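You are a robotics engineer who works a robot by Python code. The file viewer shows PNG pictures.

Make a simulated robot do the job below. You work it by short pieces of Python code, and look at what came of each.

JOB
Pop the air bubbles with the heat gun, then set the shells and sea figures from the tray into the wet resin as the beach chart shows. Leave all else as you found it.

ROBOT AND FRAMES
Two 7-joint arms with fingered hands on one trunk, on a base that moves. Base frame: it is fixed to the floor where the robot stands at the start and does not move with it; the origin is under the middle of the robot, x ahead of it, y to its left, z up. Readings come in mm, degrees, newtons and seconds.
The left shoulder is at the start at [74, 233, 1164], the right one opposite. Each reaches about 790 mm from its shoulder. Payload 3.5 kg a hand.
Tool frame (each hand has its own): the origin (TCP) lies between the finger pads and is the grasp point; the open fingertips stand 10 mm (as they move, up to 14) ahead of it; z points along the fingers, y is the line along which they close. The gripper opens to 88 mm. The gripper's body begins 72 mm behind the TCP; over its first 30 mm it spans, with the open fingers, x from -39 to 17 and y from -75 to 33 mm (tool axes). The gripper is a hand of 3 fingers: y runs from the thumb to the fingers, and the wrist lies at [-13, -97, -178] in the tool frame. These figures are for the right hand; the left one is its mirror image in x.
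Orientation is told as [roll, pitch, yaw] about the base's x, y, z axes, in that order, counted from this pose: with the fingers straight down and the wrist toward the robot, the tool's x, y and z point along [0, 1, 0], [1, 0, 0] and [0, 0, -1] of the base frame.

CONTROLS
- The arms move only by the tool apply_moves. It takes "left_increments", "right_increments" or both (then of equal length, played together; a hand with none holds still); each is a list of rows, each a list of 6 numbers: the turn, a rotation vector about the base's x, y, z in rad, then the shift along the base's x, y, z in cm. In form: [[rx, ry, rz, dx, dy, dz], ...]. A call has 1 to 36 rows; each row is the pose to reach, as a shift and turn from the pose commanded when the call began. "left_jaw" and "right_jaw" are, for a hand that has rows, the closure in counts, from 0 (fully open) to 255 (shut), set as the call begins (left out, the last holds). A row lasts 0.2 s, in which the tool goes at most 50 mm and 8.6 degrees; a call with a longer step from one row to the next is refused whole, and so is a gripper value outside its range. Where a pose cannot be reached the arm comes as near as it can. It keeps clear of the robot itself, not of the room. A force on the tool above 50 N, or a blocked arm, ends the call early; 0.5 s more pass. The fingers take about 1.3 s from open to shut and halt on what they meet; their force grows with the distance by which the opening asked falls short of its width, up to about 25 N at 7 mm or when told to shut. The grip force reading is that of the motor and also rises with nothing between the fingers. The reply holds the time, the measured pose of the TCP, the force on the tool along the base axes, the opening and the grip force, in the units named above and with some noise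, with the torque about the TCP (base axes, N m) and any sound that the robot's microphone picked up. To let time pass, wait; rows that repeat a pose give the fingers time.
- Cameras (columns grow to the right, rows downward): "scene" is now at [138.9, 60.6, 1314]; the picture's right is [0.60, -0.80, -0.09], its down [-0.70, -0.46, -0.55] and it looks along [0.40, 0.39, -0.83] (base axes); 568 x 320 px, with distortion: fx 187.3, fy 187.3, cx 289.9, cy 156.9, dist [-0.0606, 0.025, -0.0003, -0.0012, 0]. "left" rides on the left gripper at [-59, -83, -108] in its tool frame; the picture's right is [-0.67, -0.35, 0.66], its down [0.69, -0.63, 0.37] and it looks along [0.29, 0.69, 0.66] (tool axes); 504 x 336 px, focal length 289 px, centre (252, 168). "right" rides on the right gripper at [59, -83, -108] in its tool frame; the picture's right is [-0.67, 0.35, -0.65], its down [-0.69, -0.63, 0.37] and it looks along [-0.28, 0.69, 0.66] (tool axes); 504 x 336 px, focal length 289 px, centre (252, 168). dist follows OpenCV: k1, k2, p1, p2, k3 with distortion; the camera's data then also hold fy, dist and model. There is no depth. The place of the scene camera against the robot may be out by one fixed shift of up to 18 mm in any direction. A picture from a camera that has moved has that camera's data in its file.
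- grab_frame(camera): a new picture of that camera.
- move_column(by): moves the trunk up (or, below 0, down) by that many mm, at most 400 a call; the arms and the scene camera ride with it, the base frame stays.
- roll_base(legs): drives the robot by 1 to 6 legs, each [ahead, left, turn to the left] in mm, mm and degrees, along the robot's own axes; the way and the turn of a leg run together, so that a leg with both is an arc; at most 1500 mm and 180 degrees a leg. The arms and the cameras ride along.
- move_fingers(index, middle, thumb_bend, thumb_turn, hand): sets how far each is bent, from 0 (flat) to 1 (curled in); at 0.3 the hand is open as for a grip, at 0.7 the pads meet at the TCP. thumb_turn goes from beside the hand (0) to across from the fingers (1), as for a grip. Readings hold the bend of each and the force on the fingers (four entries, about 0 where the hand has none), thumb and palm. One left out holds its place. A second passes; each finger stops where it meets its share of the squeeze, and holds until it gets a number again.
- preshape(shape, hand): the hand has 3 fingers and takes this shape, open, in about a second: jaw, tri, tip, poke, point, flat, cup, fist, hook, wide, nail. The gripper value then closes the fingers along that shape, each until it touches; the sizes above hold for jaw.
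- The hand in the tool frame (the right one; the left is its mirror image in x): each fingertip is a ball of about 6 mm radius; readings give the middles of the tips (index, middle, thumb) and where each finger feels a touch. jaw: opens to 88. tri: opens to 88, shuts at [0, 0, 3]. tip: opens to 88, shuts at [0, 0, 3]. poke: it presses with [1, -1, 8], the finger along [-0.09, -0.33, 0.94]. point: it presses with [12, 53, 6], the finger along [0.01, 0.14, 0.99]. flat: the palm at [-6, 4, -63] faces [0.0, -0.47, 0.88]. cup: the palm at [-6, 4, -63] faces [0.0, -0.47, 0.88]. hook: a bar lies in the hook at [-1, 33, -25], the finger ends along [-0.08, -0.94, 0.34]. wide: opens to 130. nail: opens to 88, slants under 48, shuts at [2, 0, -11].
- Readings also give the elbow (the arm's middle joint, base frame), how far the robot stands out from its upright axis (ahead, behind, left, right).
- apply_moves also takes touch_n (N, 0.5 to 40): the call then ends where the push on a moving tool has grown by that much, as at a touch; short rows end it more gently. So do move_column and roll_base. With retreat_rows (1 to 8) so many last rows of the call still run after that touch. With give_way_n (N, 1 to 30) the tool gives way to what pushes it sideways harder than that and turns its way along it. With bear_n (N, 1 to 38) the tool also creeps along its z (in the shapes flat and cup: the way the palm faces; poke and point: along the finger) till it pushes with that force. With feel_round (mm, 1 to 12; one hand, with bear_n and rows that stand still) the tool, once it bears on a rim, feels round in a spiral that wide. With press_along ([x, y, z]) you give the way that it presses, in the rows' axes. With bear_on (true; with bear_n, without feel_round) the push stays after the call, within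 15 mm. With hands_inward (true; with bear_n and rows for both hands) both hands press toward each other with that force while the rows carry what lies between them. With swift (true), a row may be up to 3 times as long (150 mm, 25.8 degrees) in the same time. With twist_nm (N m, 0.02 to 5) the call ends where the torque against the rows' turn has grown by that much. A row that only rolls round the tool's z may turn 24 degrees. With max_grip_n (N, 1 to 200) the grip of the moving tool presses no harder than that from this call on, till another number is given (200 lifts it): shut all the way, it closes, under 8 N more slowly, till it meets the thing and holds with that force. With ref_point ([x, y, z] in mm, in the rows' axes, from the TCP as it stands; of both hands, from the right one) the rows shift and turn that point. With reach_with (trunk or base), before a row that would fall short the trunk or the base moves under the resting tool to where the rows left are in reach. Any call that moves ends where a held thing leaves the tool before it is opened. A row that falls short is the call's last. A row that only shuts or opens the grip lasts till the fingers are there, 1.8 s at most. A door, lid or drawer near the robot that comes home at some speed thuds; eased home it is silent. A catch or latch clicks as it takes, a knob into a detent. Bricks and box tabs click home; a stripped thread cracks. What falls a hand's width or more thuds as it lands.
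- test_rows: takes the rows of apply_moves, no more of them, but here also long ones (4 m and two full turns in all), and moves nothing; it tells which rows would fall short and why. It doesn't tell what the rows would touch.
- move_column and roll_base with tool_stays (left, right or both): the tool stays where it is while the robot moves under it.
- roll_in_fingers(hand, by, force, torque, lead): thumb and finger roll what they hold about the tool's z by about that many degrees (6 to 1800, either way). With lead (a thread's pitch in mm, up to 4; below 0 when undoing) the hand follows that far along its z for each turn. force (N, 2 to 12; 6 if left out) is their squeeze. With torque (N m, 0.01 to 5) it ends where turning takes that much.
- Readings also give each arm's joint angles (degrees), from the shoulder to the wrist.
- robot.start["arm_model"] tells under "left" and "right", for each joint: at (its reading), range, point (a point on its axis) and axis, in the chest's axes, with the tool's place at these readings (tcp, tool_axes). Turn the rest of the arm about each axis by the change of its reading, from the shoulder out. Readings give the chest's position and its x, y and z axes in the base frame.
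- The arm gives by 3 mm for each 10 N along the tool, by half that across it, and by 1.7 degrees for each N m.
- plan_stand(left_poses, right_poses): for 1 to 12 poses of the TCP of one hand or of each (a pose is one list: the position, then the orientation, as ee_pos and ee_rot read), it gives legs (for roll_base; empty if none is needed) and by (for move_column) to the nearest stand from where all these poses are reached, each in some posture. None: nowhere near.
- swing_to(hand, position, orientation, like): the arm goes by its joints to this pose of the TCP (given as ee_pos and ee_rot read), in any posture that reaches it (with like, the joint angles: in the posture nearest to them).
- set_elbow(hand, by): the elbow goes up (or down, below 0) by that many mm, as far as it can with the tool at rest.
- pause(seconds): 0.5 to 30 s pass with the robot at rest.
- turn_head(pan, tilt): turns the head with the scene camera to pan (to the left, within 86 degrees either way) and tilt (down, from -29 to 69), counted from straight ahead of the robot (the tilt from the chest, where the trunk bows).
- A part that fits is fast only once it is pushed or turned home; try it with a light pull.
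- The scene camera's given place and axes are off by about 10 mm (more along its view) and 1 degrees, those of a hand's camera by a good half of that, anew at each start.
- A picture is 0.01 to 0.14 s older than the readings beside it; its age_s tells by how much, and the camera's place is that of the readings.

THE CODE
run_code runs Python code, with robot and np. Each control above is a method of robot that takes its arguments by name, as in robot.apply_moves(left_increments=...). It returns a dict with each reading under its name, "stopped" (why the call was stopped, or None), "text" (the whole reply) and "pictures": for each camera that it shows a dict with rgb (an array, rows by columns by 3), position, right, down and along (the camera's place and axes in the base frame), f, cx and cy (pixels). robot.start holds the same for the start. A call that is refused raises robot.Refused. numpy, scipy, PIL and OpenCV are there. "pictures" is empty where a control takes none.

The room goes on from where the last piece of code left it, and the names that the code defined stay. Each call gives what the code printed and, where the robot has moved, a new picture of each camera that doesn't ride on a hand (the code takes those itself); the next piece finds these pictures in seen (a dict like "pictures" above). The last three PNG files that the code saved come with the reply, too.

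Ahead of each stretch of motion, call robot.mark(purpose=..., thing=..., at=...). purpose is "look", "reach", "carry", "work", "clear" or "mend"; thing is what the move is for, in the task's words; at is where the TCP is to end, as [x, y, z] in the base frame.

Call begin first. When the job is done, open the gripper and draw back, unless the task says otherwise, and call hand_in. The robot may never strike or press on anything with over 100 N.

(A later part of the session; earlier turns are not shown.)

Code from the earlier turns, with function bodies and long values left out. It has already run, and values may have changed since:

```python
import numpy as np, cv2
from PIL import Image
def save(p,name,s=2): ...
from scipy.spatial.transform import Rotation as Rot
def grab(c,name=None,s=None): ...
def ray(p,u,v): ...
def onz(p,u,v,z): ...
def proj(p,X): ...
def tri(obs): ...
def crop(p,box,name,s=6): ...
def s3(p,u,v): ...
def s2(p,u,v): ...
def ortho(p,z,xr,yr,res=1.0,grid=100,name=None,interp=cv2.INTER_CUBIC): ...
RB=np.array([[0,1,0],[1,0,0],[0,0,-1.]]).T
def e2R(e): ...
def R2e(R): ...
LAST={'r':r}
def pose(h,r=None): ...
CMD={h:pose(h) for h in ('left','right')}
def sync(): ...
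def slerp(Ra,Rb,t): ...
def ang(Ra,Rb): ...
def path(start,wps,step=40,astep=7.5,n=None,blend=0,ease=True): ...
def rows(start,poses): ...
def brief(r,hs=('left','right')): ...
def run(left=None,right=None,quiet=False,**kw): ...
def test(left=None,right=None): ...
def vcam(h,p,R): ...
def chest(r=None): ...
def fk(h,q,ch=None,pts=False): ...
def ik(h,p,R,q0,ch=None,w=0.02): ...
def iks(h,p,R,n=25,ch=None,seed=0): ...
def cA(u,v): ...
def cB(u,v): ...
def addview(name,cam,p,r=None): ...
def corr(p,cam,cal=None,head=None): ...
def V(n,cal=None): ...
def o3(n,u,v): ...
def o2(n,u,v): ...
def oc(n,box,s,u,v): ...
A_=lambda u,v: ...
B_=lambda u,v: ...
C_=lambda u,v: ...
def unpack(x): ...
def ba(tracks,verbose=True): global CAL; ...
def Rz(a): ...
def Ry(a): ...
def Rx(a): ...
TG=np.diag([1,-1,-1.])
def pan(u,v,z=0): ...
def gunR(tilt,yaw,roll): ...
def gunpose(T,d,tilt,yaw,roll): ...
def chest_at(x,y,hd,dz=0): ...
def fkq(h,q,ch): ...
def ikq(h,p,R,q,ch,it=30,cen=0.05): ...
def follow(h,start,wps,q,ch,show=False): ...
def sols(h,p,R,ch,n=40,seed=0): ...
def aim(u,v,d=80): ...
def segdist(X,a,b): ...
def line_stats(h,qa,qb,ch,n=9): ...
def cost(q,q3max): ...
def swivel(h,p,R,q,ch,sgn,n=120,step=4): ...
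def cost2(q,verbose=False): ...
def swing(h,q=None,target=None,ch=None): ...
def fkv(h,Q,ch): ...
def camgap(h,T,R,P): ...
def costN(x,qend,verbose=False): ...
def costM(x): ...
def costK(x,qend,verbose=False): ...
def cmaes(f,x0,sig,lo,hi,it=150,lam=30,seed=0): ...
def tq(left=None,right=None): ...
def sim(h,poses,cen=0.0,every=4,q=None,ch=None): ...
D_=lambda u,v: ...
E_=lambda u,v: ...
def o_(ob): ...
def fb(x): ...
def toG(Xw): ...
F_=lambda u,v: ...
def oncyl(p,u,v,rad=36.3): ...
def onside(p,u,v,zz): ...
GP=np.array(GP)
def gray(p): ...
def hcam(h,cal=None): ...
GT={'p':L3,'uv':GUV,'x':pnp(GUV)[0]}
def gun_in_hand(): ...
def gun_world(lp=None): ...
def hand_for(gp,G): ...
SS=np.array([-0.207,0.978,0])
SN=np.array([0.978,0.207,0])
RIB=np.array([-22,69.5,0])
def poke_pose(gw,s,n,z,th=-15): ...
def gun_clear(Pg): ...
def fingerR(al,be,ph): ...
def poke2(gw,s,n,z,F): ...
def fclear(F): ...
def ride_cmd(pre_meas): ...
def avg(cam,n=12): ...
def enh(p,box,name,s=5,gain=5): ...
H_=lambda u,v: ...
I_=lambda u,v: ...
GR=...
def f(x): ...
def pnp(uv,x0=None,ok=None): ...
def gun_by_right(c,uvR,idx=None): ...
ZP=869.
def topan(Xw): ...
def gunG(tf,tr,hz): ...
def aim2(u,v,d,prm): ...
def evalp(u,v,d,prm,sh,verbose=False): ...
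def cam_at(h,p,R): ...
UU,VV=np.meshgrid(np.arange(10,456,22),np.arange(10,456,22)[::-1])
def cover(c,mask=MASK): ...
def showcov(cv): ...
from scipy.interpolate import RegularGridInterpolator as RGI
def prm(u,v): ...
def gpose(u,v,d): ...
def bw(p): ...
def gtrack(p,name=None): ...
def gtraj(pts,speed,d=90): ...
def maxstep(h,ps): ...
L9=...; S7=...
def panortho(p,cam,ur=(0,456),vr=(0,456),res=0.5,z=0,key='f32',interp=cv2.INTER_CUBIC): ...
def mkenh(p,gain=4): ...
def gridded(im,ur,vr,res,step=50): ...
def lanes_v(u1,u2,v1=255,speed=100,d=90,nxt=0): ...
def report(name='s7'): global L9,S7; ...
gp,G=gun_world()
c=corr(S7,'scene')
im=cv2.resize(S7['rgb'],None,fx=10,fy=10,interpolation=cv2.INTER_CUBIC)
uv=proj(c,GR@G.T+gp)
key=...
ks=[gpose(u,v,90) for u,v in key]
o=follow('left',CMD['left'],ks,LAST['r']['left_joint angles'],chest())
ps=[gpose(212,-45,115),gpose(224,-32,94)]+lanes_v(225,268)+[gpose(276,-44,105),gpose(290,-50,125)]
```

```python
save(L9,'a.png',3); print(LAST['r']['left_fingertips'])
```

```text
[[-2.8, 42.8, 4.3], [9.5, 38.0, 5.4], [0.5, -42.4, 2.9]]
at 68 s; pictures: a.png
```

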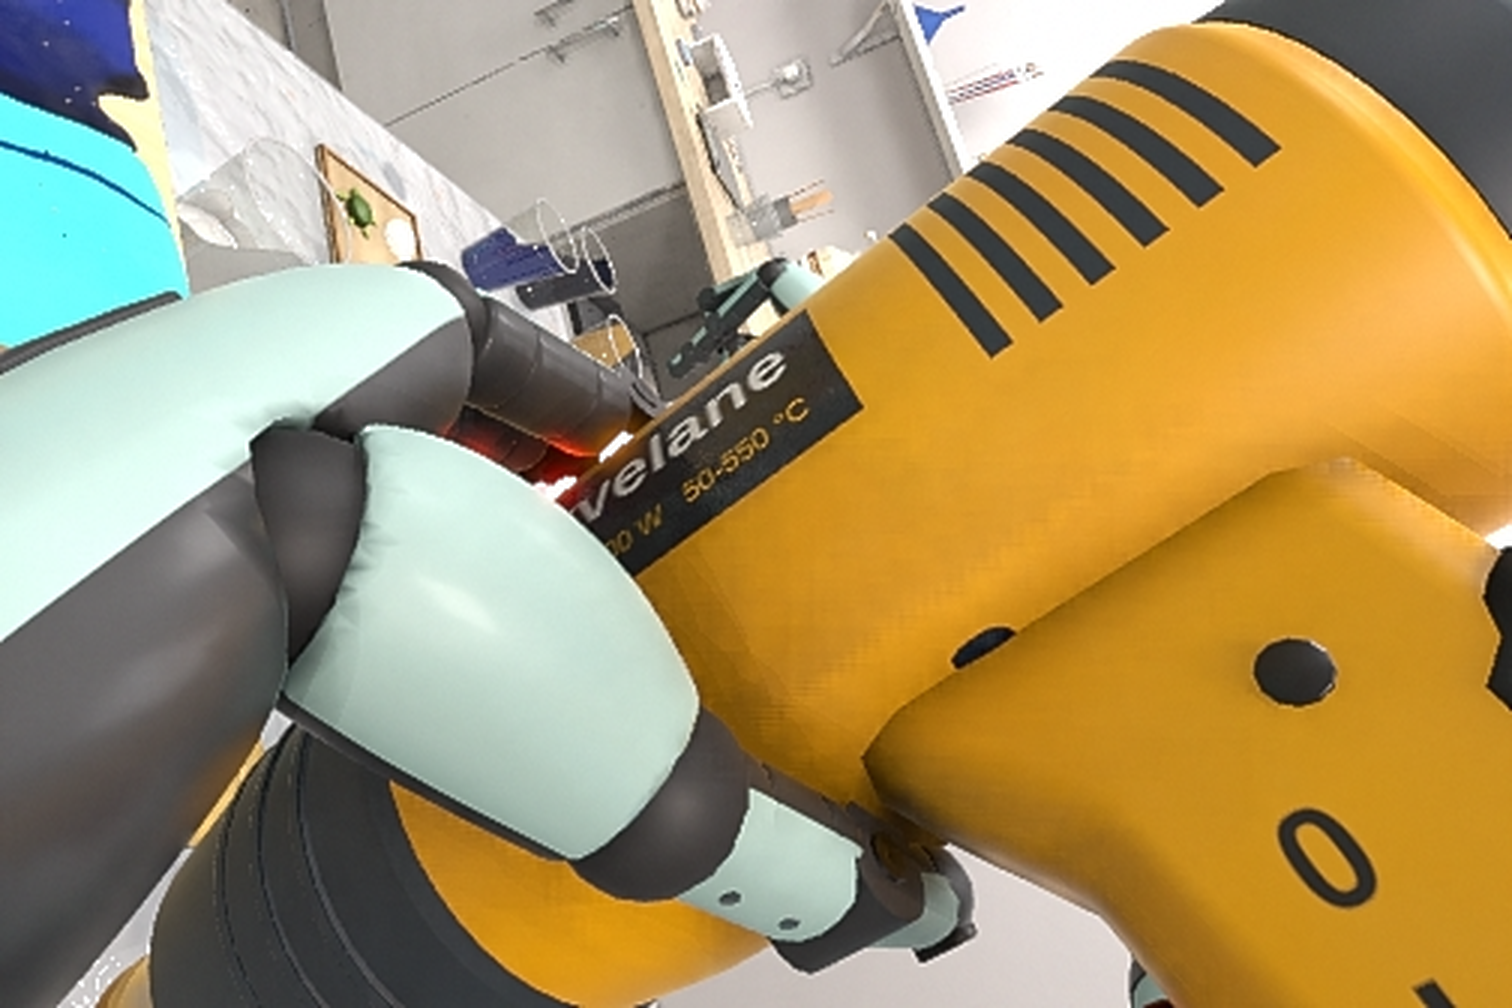

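```python
def gfeat(p):
    f=cv2.resize(p['rgb'],None,fx=3,fy=3,interpolation=cv2.INTER_CUBIC).astype(np.float32)
    dark=((f[...,0]<125)&(f[...,0]-f[...,2]<55)).astype(np.uint8)
    n,lab,st,cen=cv2.connectedComponentsWithStats(dark); out={}
    uv=(GT['uv']+.5)*3-.5
    def near(pt,amin,amax,rad=110):
        c=[(np.linalg.norm(cen[i]-pt),i) for i in range(1,n) if amin<st[i,4]<amax and max(st[i,2],st[i,3])<150]; d,i=min(c); return i if d<rad else None
    i=near(uv[13],2500,7000); j=near(uv[14],1200,4500)
    if i: out[13]=cen[i]
    if j: out[14]=np.array([st[j,0]+st[j,2]/2-.5,st[j,1]+st[j,3]/2-.5])
    sl=[]
    for k in range(1,n):
        if 2200<st[k,4]<7000 and 830<cen[k][0]<1350 and cen[k][1]<400 and st[k,2]>80 and st[k,3]>60 and st[k,4]<0.4*st[k,2]*st[k,3]:
            yy,xx=np.nonzero(lab[st[k,1]:st[k,1]+st[k,3],st[k,0]:st[k,0]+st[k,2]]==k); xx=xx+st[k,0]; yy=yy+st[k,1]
            a=np.argmax(yy+0.1*xx); b=np.argmax(xx+0.2*yy); sl.append((xx[a],np.array([xx[a],yy[a]+1.]),np.array([xx[b]+1.,yy[b]])))
    sl.sort(key=lambda t:t[0])
    if len(sl)==6:
        for k,(_,a,b) in enumerate(sl): out[1+2*k]=a; out[2+2*k]=b
    k=lab[int(uv[0][1]-25),int(uv[0][0]-45)]
    sub=dark[int(uv[0][1])-60:int(uv[0][1])+60,int(uv[0][0])-80:int(uv[0][0])+70]; yy,xx=np.nonzero(sub)
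    if len(xx): a=np.argmax(xx+0.2*yy); out[0]=np.array([xx[a]+int(uv[0][0])-79.,yy[a]+int(uv[0][1])-60])
    return {k:(v+.5)/3-.5 for k,v in out.items()},len(sl)
def gtrack(p,name=None):
    ft,ns=gfeat(p); ok=np.array([k in ft for k in range(16)]); uv=np.array([ft.get(k,[0,0]) for k in range(16)],float)
    if ok.sum()<12: print('TRACK FAILED',ns,list(ft)); return False
    x,e=pnp(uv,GT['x'],ok); print('gun in hand',x[:3].round(1),np.degrees(x[3:]).round(1),'rms',round(e,2),'n',ok.sum())
    if e<1.2: GT.update(p=p,x=x,uv=proj(hcam('left'),GP@(Rot.from_rotvec(x[3:]).as_matrix()@TG).T+x[:3])); return True
    print('TRACK FAILED'); return False
gtrack(L9)
gp,G=gun_world(); nz=gp+142*G[:,0]; print('nozzle',topan(nz).round(),'hit',topan(nz+G[:,0]*(ZP-nz[2])/G[2,0]).round())
pts=np.array([[142,0,0],[-55.1,50.3,-17.9],[-38,10.8,-34.7]]); print((proj(corr(S7,'scene'),pts@G.T+gp)+.5)*3)
ks=[gpose(u,v,90) for u,v in key[6:]]
print(tq(left=ks))
```

```text
gun in hand [ 0.8 -1.6 -8.2] [4.6 8.  3.9] rms 0.49 n 15
nozzle [299. -36. 124.] hit [311. -73.   0.]
[[ 997.37190156  539.08893861]
 [ 989.771413    241.27645627]
 [1087.59875214  273.23295601]]
every row is in reach
at 70 s; pictures: scene
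```

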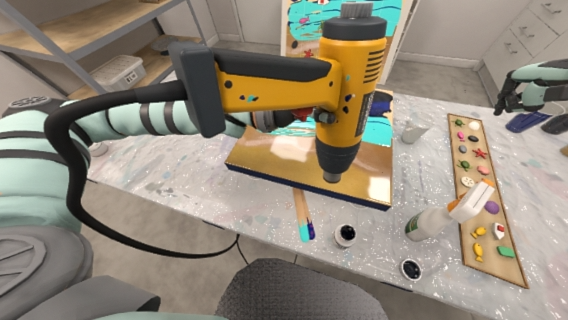

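```python
ps=[gpose(314,-48,106),gpose(318,-32,92)]+lanes_v(318,360)+[gpose(372,-38,96),gpose(390,-38,100)]
robot.mark(purpose='work',thing='air bubbles',at=list(map(float,ps[-1][0])))
print(maxstep('left',ps))
r=run(left=ps)
ok=gtrack(robot.grab_frame(camera='left')['pictures']['left'])
if ok and not r['stopped'] and GT['x'][2]<-3:
    ps=[gpose(402,-32,92)]+lanes_v(402,442)+[gpose(436,-30,118),gpose(415,-15,150),gpose(385,5,180),gpose(355,25,205),gpose(330,45,225)]
    print(len(ps),maxstep('left',ps))
    robot.mark(purpose='work',thing='air bubbles',at=list(map(float,ps[-1][0])))
    r=run(left=ps)
report()
```

```text
(np.float64(30.288885876268445), np.float64(7.384990596296704))
t 78.0 stopped None
left [610.8, -237.1, 1107.8] [-106.4, 11.6, -19.2] F [-0.2, 1.2, -6.9] T [-0.27, -0.49, -0.08] w 75.5 g 25.1 ff [18.2, 11.8, 0.1, 0.1, 33.8, 0.1] 
   q [59.6, 48.8, -58.1, 124.2, 38.2, -2.4, 141.6] elb [440.4, 214.1, 1040.1]
  >> left_touch: [[-5.8, 34.3, -14.1], [10.3, 35.2, 3.6], [-0.1, -39.4, -3.5]]
  >> left joints allow a turn about the tool's z of: [360.0, -50.0]
gun in hand [ 1.4 -0.9 -7.7] [5.6 7.9 5.6] rms 0.57 n 15
36 (np.float64(47.35226439622438), np.float64(3.14698847397979))
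t 85.8 stopped None
left [677.9, -161.1, 1236.0] [-102.9, 10.6, -10.6] F [-0.3, 0.3, -8.4] T [-0.28, -0.73, -0.03] w 74.8 g 25.4 ff [17.5, 12.5, 0.1, 0.0, 34.6, 0.0] 
   q [88.5, 69.1, -67.5, 118.1, 48.6, 6.0, 153.2] elb [424.6, 252.6, 1199.1]
  >> left_touch: [[-5.0, 33.6, -14.0], [9.9, 35.4, 4.1], [0.6, -38.9, -3.7]]
  >> left joints allow a turn about the tool's z of: [360.0, -20.0]
gun in hand [ 1.9 -0.9 -7.5] [6.5 7.1 6.8] rms 0.47 n 15
nozzle [325.  72. 223.] hit [343.  51.   0.] cord exit [ 200. -114.  486.]
at 86 s; pictures: scene, s7.png
```

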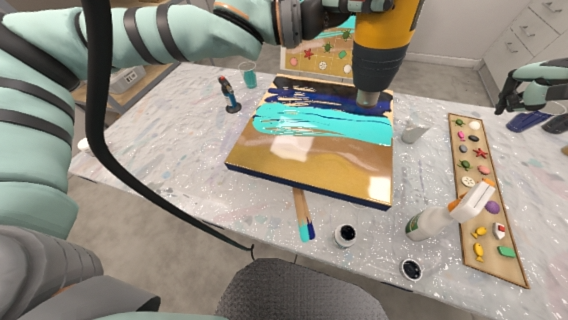

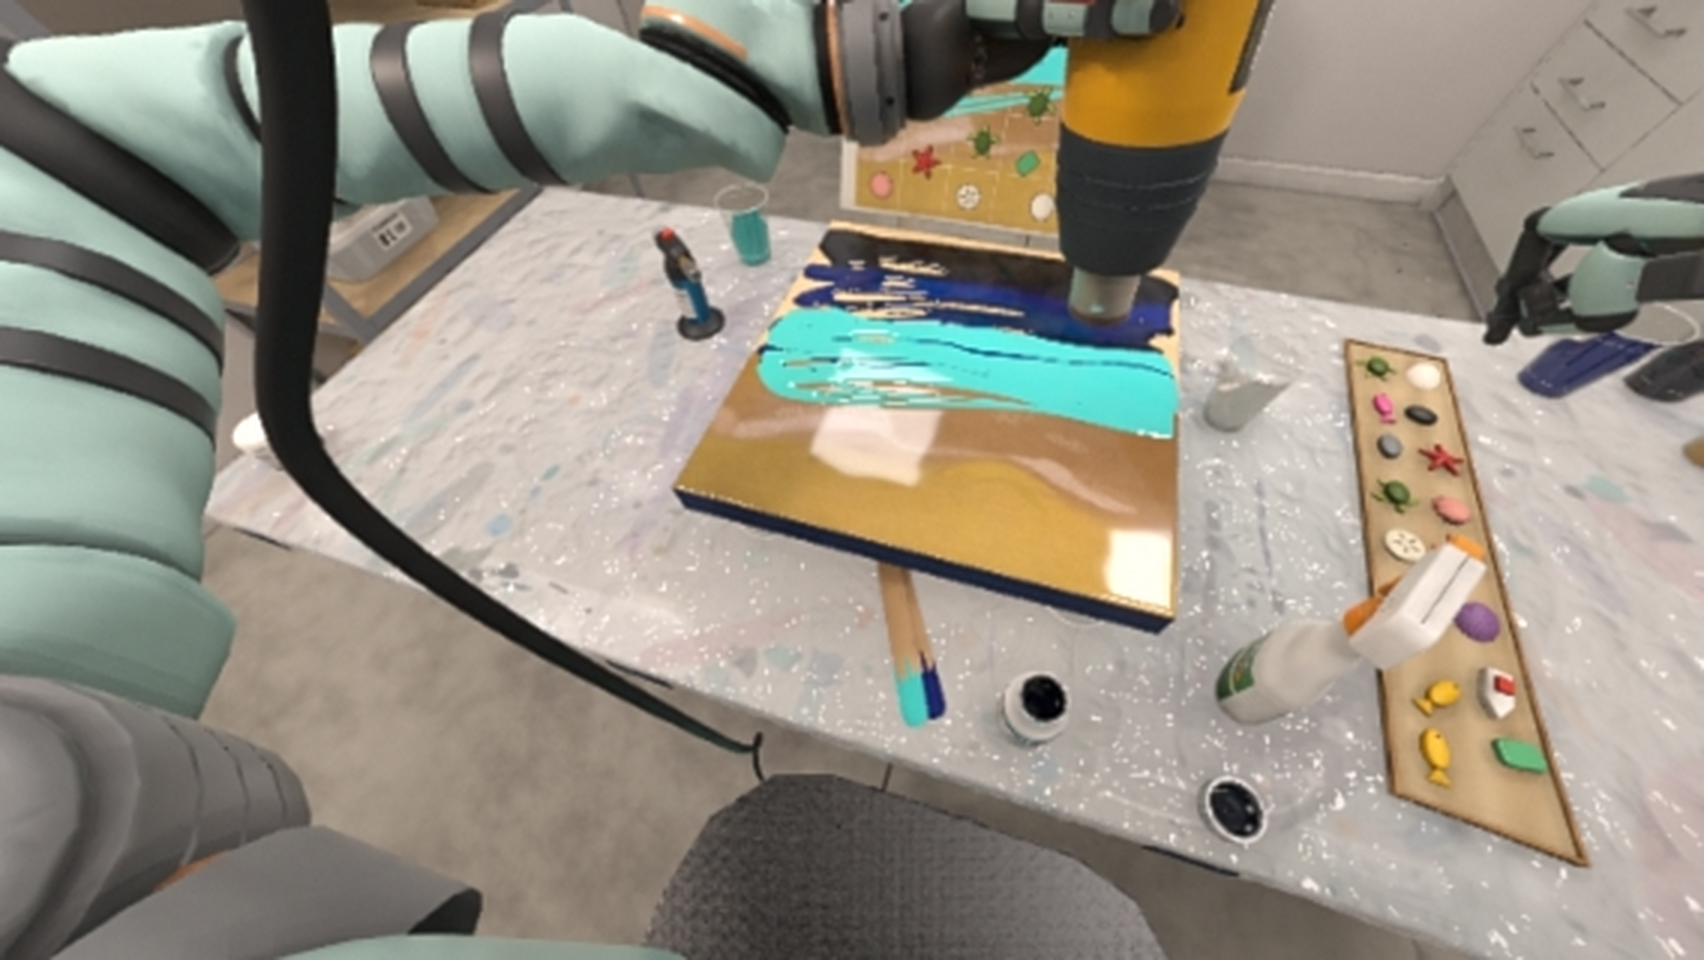

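```python
tg=aim2(-50,215,235,(2,-2,178))[0]
pl=path(CMD['left'],[tg],step=40)
s=tq(left=pl); print(s)
if s.startswith('every'):
    robot.mark(purpose='carry',thing='heat gun',at=list(map(float,tg[0]-[0,0,90])))
    r=run(left=pl)
    pm={h:pose(h) for h in ('left','right')}
    r=robot.move_column(by=-90); LAST['r']=r; ride_cmd(pm); brief(r); print(r['chest position'],r['chest axes'],r['trunk travel left (down, up)'])
    report()
```

```text
every row is in reach
t 89.0 stopped None
left [727.5, 205.3, 1245.7] [-94.3, 4.9, 14.9] F [0.7, 0.0, -8.0] T [0.11, -0.82, 0.08] w 75.8 g 25.3 ff [15.1, 12.5, 0.1, 0.0, 34.2, 0.1] 
   q [100.6, 95.7, -96.3, 82.5, 10.6, 51.2, 164.9] elb [299.7, 294.2, 1249.2]
  >> left_touch: [[-4.5, 34.7, -14.1], [10.5, 35.6, 3.5], [0.2, -38.1, -2.9]]
  >> left joints allow a turn about the tool's z of: [100.0, 0.0]
t 90.9 stopped None
left [729.0, 206.8, 1156.7] [-94.6, 5.2, 15.1] F [-0.3, 0.4, -7.4] T [0.08, -0.58, -0.06] w 75.2 g 24.7 ff [18.4, 12.1, 0.0, 0.0, 34.8, 0.0] 
   q [105.8, 105.9, -89.8, 91.4, 6.3, 48.1, 171.6] elb [299.1, 303.8, 1137.2]
right [812.9, -408.5, 959.1] [-10.3, -0.2, 24.9] F [-0.7, 0.1, 0.6] T [-0.02, -0.01, 0.03] w 0.0 g 0.1 ff [0.0, 0.0, 0.1, 0.1, 0.0, 0.0] 
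   q [96.6, 91.3, -66.6, 120.3, -128.7, 80.8, -162.3] elb [558.1, -680.0, 1124.4]
  >> left_touch: [[-4.7, 35.3, -13.5], [10.9, 36.6, 4.2], [-0.8, -37.4, -4.0]]
[278.3, -226.0, 1045.9] [[0.9444, 0.1801, -0.2749], [-0.1877, 0.9822, -0.0012], [0.2698, 0.0527, 0.9615]] [-131.0, 323.0]
gun in hand [ 1.3 -0.4 -7. ] [6.3 6.3 4.8] rms 0.6 n 15
nozzle [-41. 201. 144.] hit [-44. 200.   0.] cord exit [-42. -33. 399.]
at 91 s; pictures: scene, s7.png
```

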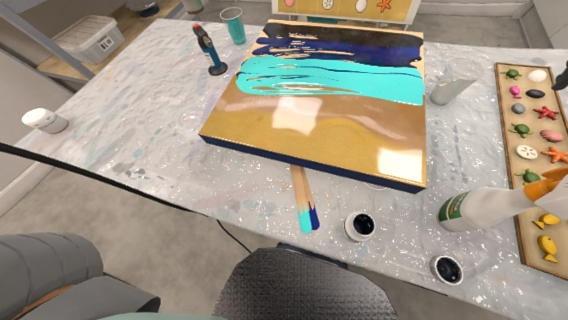

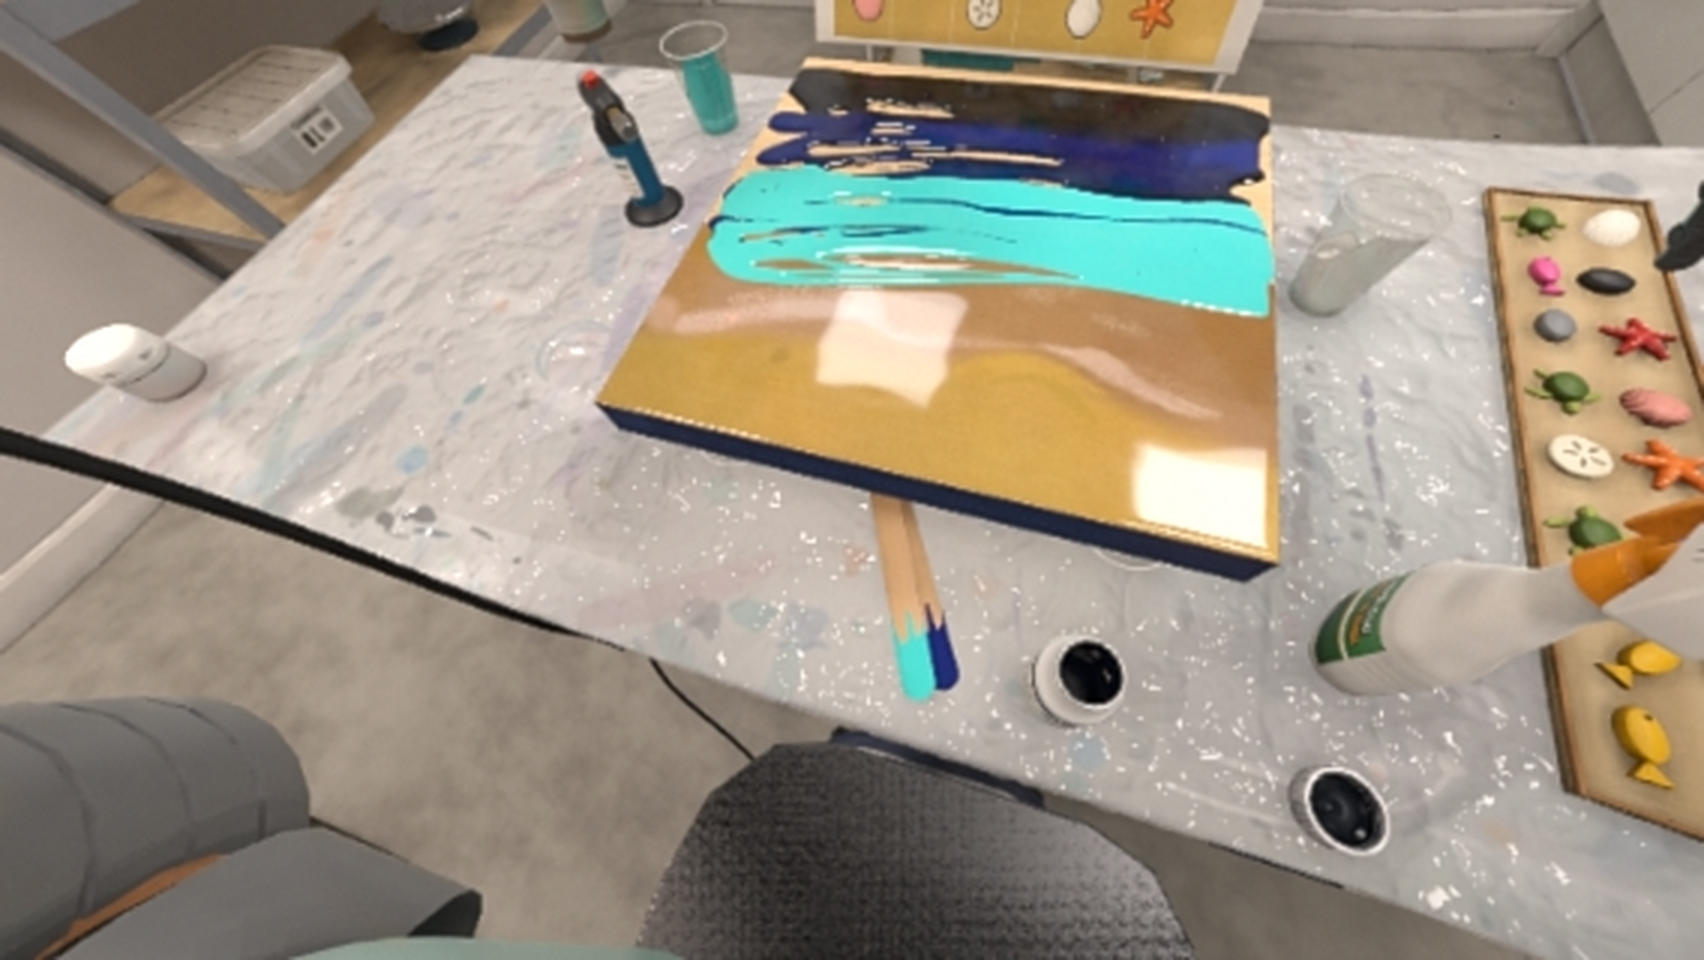

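```python
chN=chest(); SH=fkq('left',LAST['r']['left_joint angles'],chN)[2][1]; print('shoulder',topan(SH).round())
PRM2=np.array([[(10,-3,178),(17,-3,185)],[(9,2,172),(17,3,180)],[(11,8,155),(27,13,162)]],float)
def prm(u,v): return RGI(([20,230,440],[290,425]),PRM2,bounds_error=False,fill_value=None)([u,v])[0]
key=[(-35,293),(20,293),(230,293),(450,293),(450,338),(230,338),(-20,338),(-20,383),(230,383),(445,383),(435,425),(230,425),(0,425)]
for u,v in key: evalp(u,v,92,prm(u,v),SH,True)
ks=[gpose(u,v,92) for u,v in key]
o=follow('left',CMD['left'],ks,LAST['r']['left_joint angles'],chN)
for k,(q,e,P) in zip(key,o): print(k,q.round(),round(e),'elb',topan(P[3]).round())
print(tq(left=ks))
```

```text
shoulder [  79. -261.  186.]
(-35, 293, 92) [ 10.  -4. 180.] tilt 11 D 478 wr [-178.  141.  200.] cord exit [-14.  -1. 297.] cost 3
(20, 293, 92) [ 10.  -3. 178.] tilt 11 D 459 wr [-131.  147.  199.] cord exit [ 28.   1. 299.] cost 2
(230, 293, 92) [  9.   2. 172.] tilt 9 D 429 wr [ 51. 167. 189.] cord exit [187.   8. 303.] cost 2
(450, 293, 92) [ 11.   8. 154.] tilt 14 D 502 wr [230. 217. 172.] cord exit [304.  18. 279.] cost 40
(450, 338, 92) [ 17.  10. 157.] tilt 19 D 522 wr [228. 238. 156.] cord exit [307.  34. 249.] cost 46
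(230, 338, 92) [ 12.   2. 175.] tilt 12 D 457 wr [ 55. 195. 181.] cord exit [197.  38. 290.] cost 3
(-20, 338, 92) [ 13.  -4. 182.] tilt 13 D 497 wr [-161.  174.  192.] cord exit [  7.  33. 285.] cost 4
(-20, 383, 92) [ 15.  -4. 184.] tilt 15 D 523 wr [-156.  206.  184.] cord exit [ 16.  68. 273.] cost 5
(230, 383, 92) [ 15.   3. 178.] tilt 15 D 486 wr [ 59. 224. 171.] cord exit [207.  69. 275.] cost 4
(445, 383, 92) [ 22.  12. 159.] tilt 25 D 542 wr [223. 260. 138.] cord exit [309.  53. 218.] cost 52
(435, 425, 92) [ 27.  13. 162.] tilt 29 D 562 wr [216. 280. 121.] cord exit [311.  74. 190.] cost 66
(230, 425, 92) [ 17.   3. 180.] tilt 17 D 514 wr [ 64. 252. 162.] cord exit [216.  99. 262.] cost 6
(0, 425, 92) [ 17.  -4. 185.] tilt 17 D 542 wr [-135.  237.  174.] cord exit [ 40. 100. 261.] cost 6
(-35, 293) [ 108.   93. -104.   83.   28.   52.  137.] 0 elb [-187. -139.  262.]
(20, 293) [ 109.   91. -103.   89.   36.   46.  133.] 0 elb [-181. -129.  265.]
(230, 293) [102.  73. -87.  98.  68.  25. 110.] 0 elb [-131.  -49.  239.]
(450, 293) [109.  41. -91.  75.  58.  36. 116.] 0 elb [ 17.  32. 227.]
(450, 338) [107.  37. -90.  67.  54.  41. 112.] 0 elb [ 30.  37. 209.]
(230, 338) [101.  68. -85.  90.  67.  27. 109.] 0 elb [-115.  -32.  227.]
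(-20, 338) [ 106.   86. -104.   76.   34.   52.  132.] 0 elb [-171. -106.  256.]
(-20, 383) [ 104.   79. -102.   66.   36.   54.  130.] 0 elb [-152.  -75.  244.]
(230, 383) [100.  62. -85.  80.  65.  30. 108.] 0 elb [-94. -14. 215.]
(445, 383) [104.  34. -87.  58.  49.  46. 110.] 0 elb [ 45.  40. 188.]
(435, 425) [101.  29. -86.  47.  45.  52. 108.] 0 elb [ 65.  41. 170.]
(230, 425) [ 98.  56. -83.  70.  60.  32. 109.] 0 elb [-71.   1. 201.]
(0, 425) [ 102.   71. -100.   58.   39.   54.  127.] 0 elb [-128.  -44.  229.]
every row is in reach
at 91 s; pictures: scene
```

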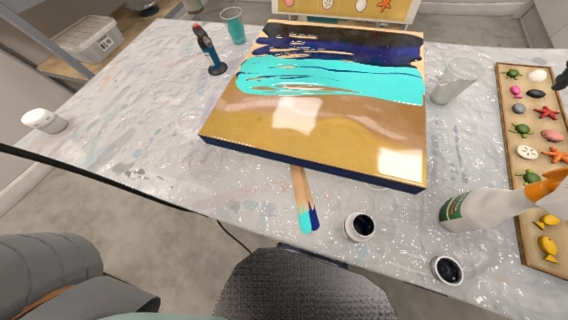

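```python
def lane(pts,speed=100): return gtraj(pts,speed,92)[0]
def lowest(o): 
    e=np.array([topan(P[3]) for q,_,P in o]); w_=np.array([topan(P[5]) for q,_,P in o]); return e[e[:,2].argmin()].round(),w_[w_[:,2].argmin()].round(),round(max(x for _,x,_ in o))
c1=[aim2(-42,230,130,(4,-3,178))[0],aim2(-38,262,110,(7,-3,179))[0],gpose(-28,288,96)]+lane([(-28,288),(-10,292),(432,292),(448,304),(450,318)])
c2=lane([(450,318),(446,331),(432,336),(0,336),(-20,345),(-26,358)])
c3=lane([(-26,358),(-20,372),(0,380),(425,380),(440,390),(442,402)])
c4=lane([(442,402),(436,417),(420,424),(5,424),(-15,418)])
o=sim('left',c1+c2+c3+c4,every=0); print([len(c) for c in (c1,c2,c3,c4)],lowest(o),maxstep('left',c1))
for i in (len(c1)-1,len(c1+c2)-1,len(c1+c2+c3)-1,len(o)-1): print(o[i][0].round(),topan(o[i][2][3]).round())
if lowest(o)[0][2]>125:
    robot.mark(purpose='work',thing='air bubbles',at=list(map(float,c2[-1][0])))
    r=run(left=c1,quiet=True); e=topan(r['left_elbow']); SC1=r['pictures'].get('scene')
    if not r['stopped'] and e[2]>120: r=run(left=c2+[gpose(-36,358,112),gpose(-45,355,135)])
    else: r=run(left=path(CMD['left'],[(CMD['left'][0]+[-20,20,130],CMD['left'][1])]))
    print('elbow at right end',e.round()); report()
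```

```text
[28, 25, 25, 24] (array([48., 24., 84.]), array([214., 276., 125.]), 0) (np.float64(29.42625191220571), np.float64(4.865887586504057))
[ 90.  33. -56.  70.   0.  24. 154.] [ 22.  32. 131.]
[ 75.  80. -54.  71.   2.  44. 154.] [-178.  -99.  183.]
[ 84.  21. -37.  52. -25.  38. 147.] [71. 27. 90.]
[ 78.  69. -50.  57.  -5.  45. 154.] [-143.  -55.  161.]
at 91 s; pictures: none, as the robot has not moved
```

```python
def raise_q(h,pose_,q,by,ch):
    o=swivel(h,*pose_,q,ch,np.sign(by),n=60,step=2); z0=o[0][1][2]
    for q_,E in o:
        if abs(E[2]-z0)>=abs(by): return q_
    return max(o,key=lambda t:t[1][2]*np.sign(by))[0]
qn=np.array(LAST['r']['left_joint angles'])
for by in (40,70,100):
    q=raise_q('left',CMD['left'],qn,by,chN); o=sim('left',c1+c2+c3+c4,every=0,q=q)
    print(by,q.round(),lowest(o),[topan(o[i][2][3]).round()[2] for i in (len(c1)-1,len(c1+c2)-1,len(c1+c2+c3)-1,len(o)-1)],np.array([x[0] for x in o]).max(0).round(),np.array([x[0] for x in o]).min(0).round())
```

```text
40 [ 153.  101. -146.   88.   18.   53.  160.] (array([116.,  34., 244.]), array([214., 276., 125.]), 0) [np.float64(311.0), np.float64(301.0), np.float64(255.0), np.float64(279.0)] [ 148.   98. -140.   97.   91.   79.  147.] [ 120.   22. -145.   49.   26.   54.   94.]
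70 [ 153.  101. -146.   88.   18.   53.  160.] (array([116.,  34., 244.]), array([214., 276., 125.]), 0) [np.float64(311.0), np.float64(301.0), np.float64(255.0), np.float64(279.0)] [ 148.   98. -140.   97.   91.   79.  147.] [ 120.   22. -145.   49.   26.   54.   94.]
100 [ 153.  101. -146.   88.   18.   53.  160.] (array([116.,  34., 244.]), array([214., 276., 125.]), 0) [np.float64(311.0), np.float64(301.0), np.float64(255.0), np.float64(279.0)] [ 148.   98. -140.   97.   91.   79.  147.] [ 120.   22. -145.   49.   26.   54.   94.]
at 91 s; pictures: none, as the robot has not moved
```

```python
best=None
for by in (12,18,24,30):
    q=raise_q('left',CMD['left'],qn,by,chN); o=sim('left',c1+c2+c3+c4,every=0,q=q); lw=lowest(o)
    print(by,q.round(),lw)
    if best is None and lw[0][2]>170: best=by
best=best or 30
robot.mark(purpose='work',thing='air bubbles',at=list(map(float,c2[-1][0])))
r=robot.set_elbow(hand='left',by=best); LAST['r']=r; brief(r,['left'])
o=sim('left',c1+c2,every=0); print(lowest(o))
if lowest(o)[0][2]>150:
    r=run(left=c1,quiet=True); e=topan(r['left_elbow']); SC1=r['pictures'].get('scene')
    if not r['stopped'] and e[2]>120: r=run(left=c2+[gpose(-36,358,112),gpose(-45,355,135)])
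    else: r=run(left=path(CMD['left'],[(CMD['left'][0]+[-20,20,130],CMD['left'][1])]))
    print('elbow at right end',e.round()); report()
    if SC1 is not None: save(SC1,'a.png',2)
```

```text
12 [ 129.  104. -116.   89.   11.   50.  167.] (array([ 42.,  38., 152.]), array([214., 276., 125.]), 0)
18 [ 138.  103. -127.   89.   13.   50.  165.] (array([ 66.,  41., 198.]), array([214., 276., 125.]), 0)
24 [ 145.  102. -136.   89.   15.   51.  163.] (array([ 90.,  39., 228.]), array([214., 276., 125.]), 0)
30 [ 151.  101. -143.   88.   17.   52.  161.] (array([109.,  35., 241.]), array([214., 276., 125.]), 0)
t 92.2 stopped None
left [727.5, 207.4, 1154.8] [-94.6, 5.3, 15.1] F [-0.1, -0.8, -8.0] T [0.08, -0.6, -0.01] w 75.0 g 24.9 ff [17.4, 12.1, 0.1, 0.0, 34.4, 0.0] 
   q [130.9, 105.4, -117.3, 91.2, 9.1, 49.1, 168.0] elb [298.4, 300.5, 1151.5]
  >> left_touch: [[-5.9, 34.8, -13.2], [11.1, 36.0, 3.7], [0.1, -37.9, -3.9]]
(array([-17.,  26., 185.]), array([220., 234., 159.]), 0)
t 104.8 stopped None
left [814.4, 206.6, 1135.9] [-92.9, -9.4, 19.2] F [-1.4, 0.0, -7.4] T [0.13, -0.57, 0.0] w 75.2 g 24.8 ff [14.0, 10.9, 0.0, 0.0, 32.1, 0.0] 
   q [122.1, 88.9, -117.4, 76.8, 35.1, 52.5, 134.3] elb [385.9, 286.5, 1152.6]
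  >> left_touch: [[-3.6, 34.7, -12.5], [10.0, 35.5, 4.2], [-0.8, -37.8, -3.2]]
  >> left joints allow a turn about the tool's z of: [70.0, -30.0]
elbow at right end [ 27.  32. 233.]
gun in hand [ 1.  -0.3 -6.8] [6.1 5.6 4.8] rms 0.46 n 15
nozzle [-32. 320. 128.] hit [-43. 352.   0.] cord exit [ -4.  31. 316.]
at 105 s; pictures: scene, s7.png
```

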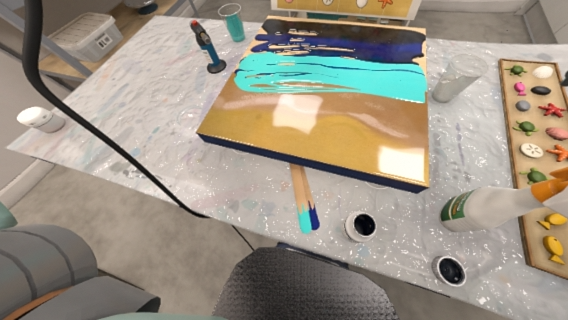

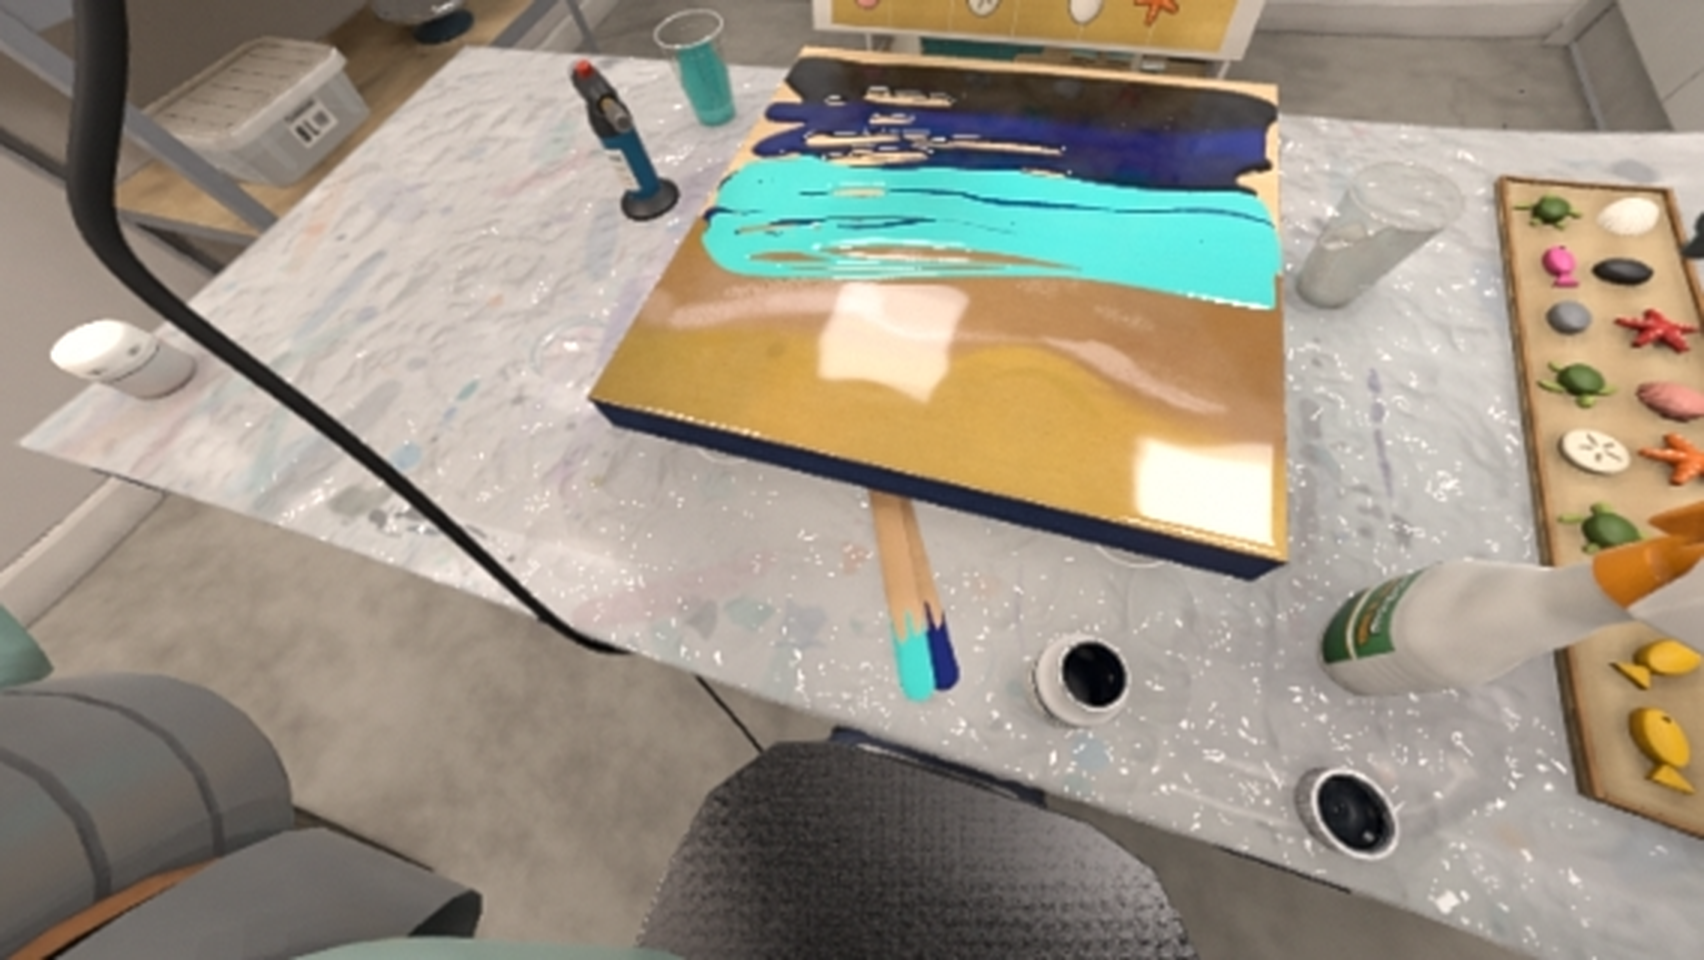

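```python
c3=[gpose(-38,368,112),gpose(-24,379,95)]+lane([(-24,379),(425,380),(440,390),(442,402)])
c4=lane([(442,402),(436,417),(420,424),(5,424),(-18,418)])
park=aim2(-70,150,215,(12,-8,176))[0]
c4=c4+path(c4[-1],[(c4[-1][0]+[-25,15,50],c4[-1][1]),park],step=42,blend=30,ease=False)
o=sim('left',c3+c4,every=0); print(len(c3),len(c4),lowest(o),o[-1][0].round(),maxstep('left',c3))
s=tq(left=c3[::3]+c4[::3]+[c4[-1]]); print(s)
if lowest(o)[0][2]>140 and s.startswith('every') and len(c4)<=36:
    robot.mark(purpose='work',thing='air bubbles',at=list(map(float,c4[-1][0])))
    r=run(left=c3,quiet=True); e=topan(r['left_elbow']); SC1=robot.grab_frame(camera='scene')['pictures']['scene']
    if not r['stopped']: r=run(left=c4)
    else: r=run(left=path(CMD['left'],[(CMD['left'][0]+[-40,20,130],CMD['left'][1])]))
    print('elbow at right end',e.round()); report(); save(SC1,'a.png',2)
```

```text
26 32 (array([ 62.,  44., 203.]), array([213., 276., 126.]), 0) [105. 126. -77. 109.   1.  51. 171.] (np.float64(28.303650654717543), np.float64(2.3331574139744276))
every row is in reach
t 119.5 stopped None
left [605.8, 162.3, 1214.1] [-87.3, -7.3, 11.4] F [0.8, -0.2, -7.7] T [0.13, -0.64, 0.02] w 76.3 g 25.3 ff [14.5, 12.7, 0.0, 0.1, 33.8, 0.1] 
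   q [106.8, 126.5, -77.9, 110.3, 0.0, 50.6, 171.8] elb [192.5, 285.4, 1139.6]
  >> left_touch: [[-5.1, 35.3, -11.8], [10.1, 36.3, 4.2], [-0.3, -37.2, -2.3]]
  >> left joints allow a turn about the tool's z of: [150.0, 0.0]
elbow at right end [ 45.  40. 203.]
gun in hand [ 1.1 -0.1 -6.6] [6.8 7.2 6.1] rms 0.56 n 15
nozzle [-40. 107. 208.] hit [-77. 158.   0.] cord exit [ -25. -181.  400.]
at 120 s; pictures: scene, s7.png, a.png
```

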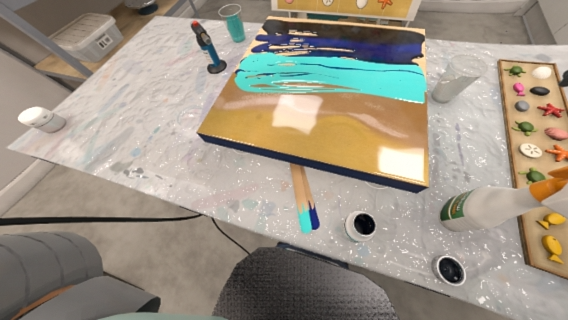

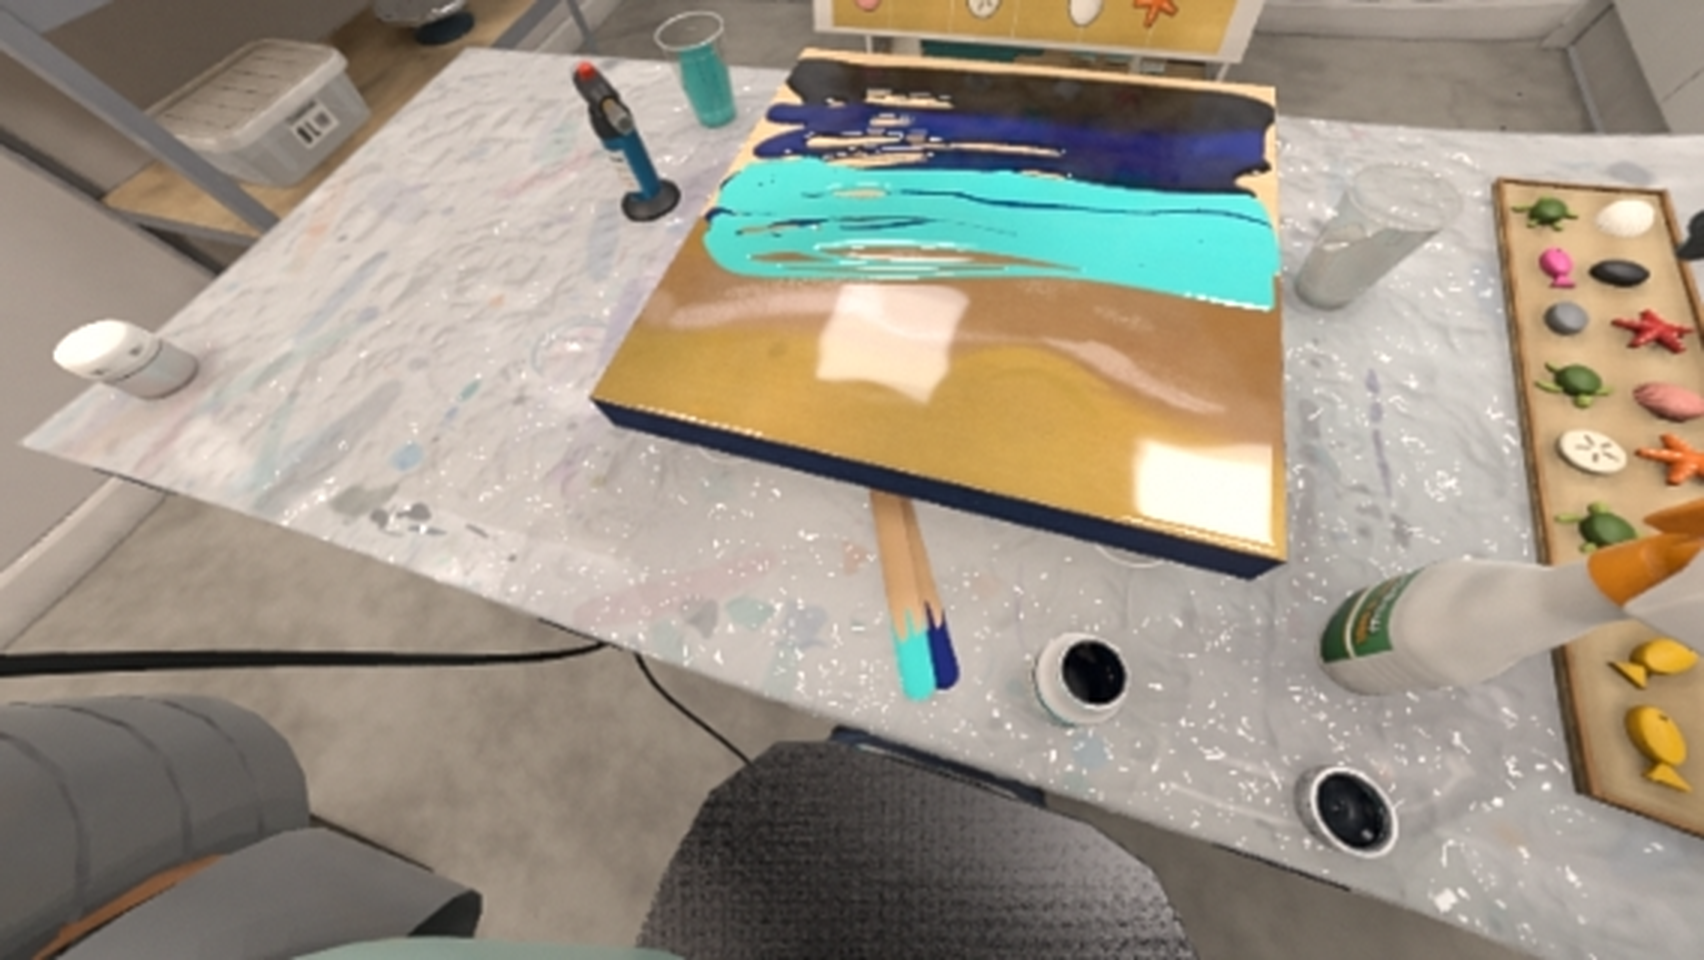

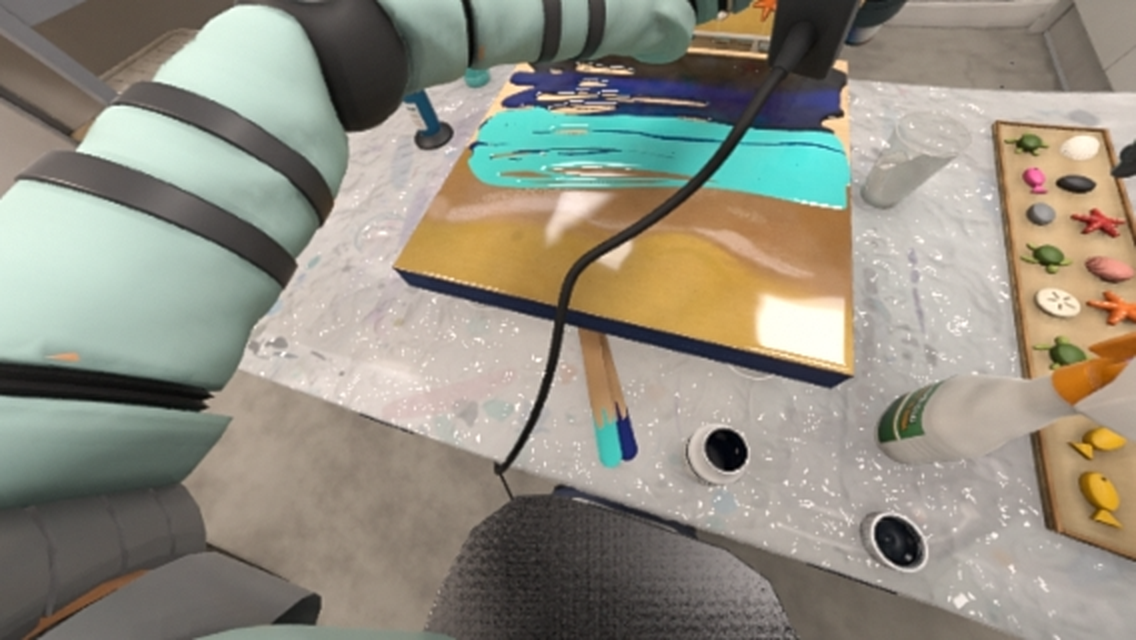

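```python
chN=chest(); SHR=fkq('right',LAST['r']['right_joint angles'],chN)[2][1]; print(topan(SHR).round())
THR=np.where(VV>300,1.45,1.1)
def mk(x): return pan(*x[:3]),Rz(x[5])@Ry(x[4])@Rx(x[3])@RB
def covcost(y):
    best=np.full(UU.shape,9.); c=0; prev=CMD['right']
    for x in y.reshape(-1,6):
        p,R=mk(x); cv=cover(cam_at('right',p,R)); best=np.fmin(best,cv); W=p+R@[-13,-97,-178]; d=W-SHR; az=np.degrees(np.arctan2(d[1],d[0]))
        c+=0.3*max(0,np.linalg.norm(d)-545)+0.5*max(0,x[5]-az-22)+0.3*max(0,topan(p)[1]-380)+0.004*np.linalg.norm(p-prev[0])+0.03*ang(R,prev[1]); prev=(p,R)
    return c+np.clip((best-THR)*3,0,1).sum()*0.5
lo_=np.tile([130,0,75,-25,-15,-20],3); hi_=np.tile([520,400,220,25,35,80],3)
fv,y=cmaes(covcost,np.array([440,130,110,0,10,25, 300,300,120,0,10,40, 200,110,110,0,10,55.]),18,lo_,hi_,it=60,lam=28)
print(fv,y.reshape(-1,6).round()); INS=[mk(x) for x in y.reshape(-1,6)]
showcov(np.fmin.reduce([cover(cam_at('right',*w_)) for w_ in INS]))
q=None; st=CMD['right']
for w_ in INS:
    o=sim('right',path(st,[w_]),every=0,q=q); q=o[-1][0]; st=w_; print(q.round(),lowest(o))
print(tq(right=INS))
```

```text
[ 546. -257.  178.]
6.405514088889294 [[400. 135. 152.   8.  35. -12.]
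 [248. 168. 140.  23.  24. -12.]
 [191.  62.  89.  15.  19.  46.]]
eeeedddddcccddddddddd
eddddccccccccccdddddd
dbbbbbccccccccccccddd
bbbbbbbbbcccccccccccd
bbbbbbbbbbbbcccccccbb
aaabbbbbbbbbbbcccabbb
aaaaaabbbbbbbbbaaabbb
aaaaaaaabbbb9aaaaaabb
aaaaaaaaaa999aaaa9abb
99aaaaaa999999999aaab
b9999aaa99999999aaaab
b999999999999999aaaab
a99999998999999aaaaaa
aa9999999999988aaaaaa
aa8899999899889aaaaaa
998888899899889999aaa
999888888888899999999
99988888888779999aaaa
98888888877799999aaaa
88888887777799999aaaa
888877777778999999aaa
[ 104.   53.  -50.   94. -135.  137. -137.] (array([672.,  14., 229.]), array([582.,  76., 274.]), 0)
[ 106.   32.  -50.   88. -147.  121. -112.] (array([580.,  42., 207.]), array([314., 116., 324.]), 0)
[ 102.   22.  -51.   94. -137.  112. -155.] (array([534.,  45., 172.]), array([259.,  67., 280.]), 0)
every row is in reach
at 120 s; pictures: scene
```

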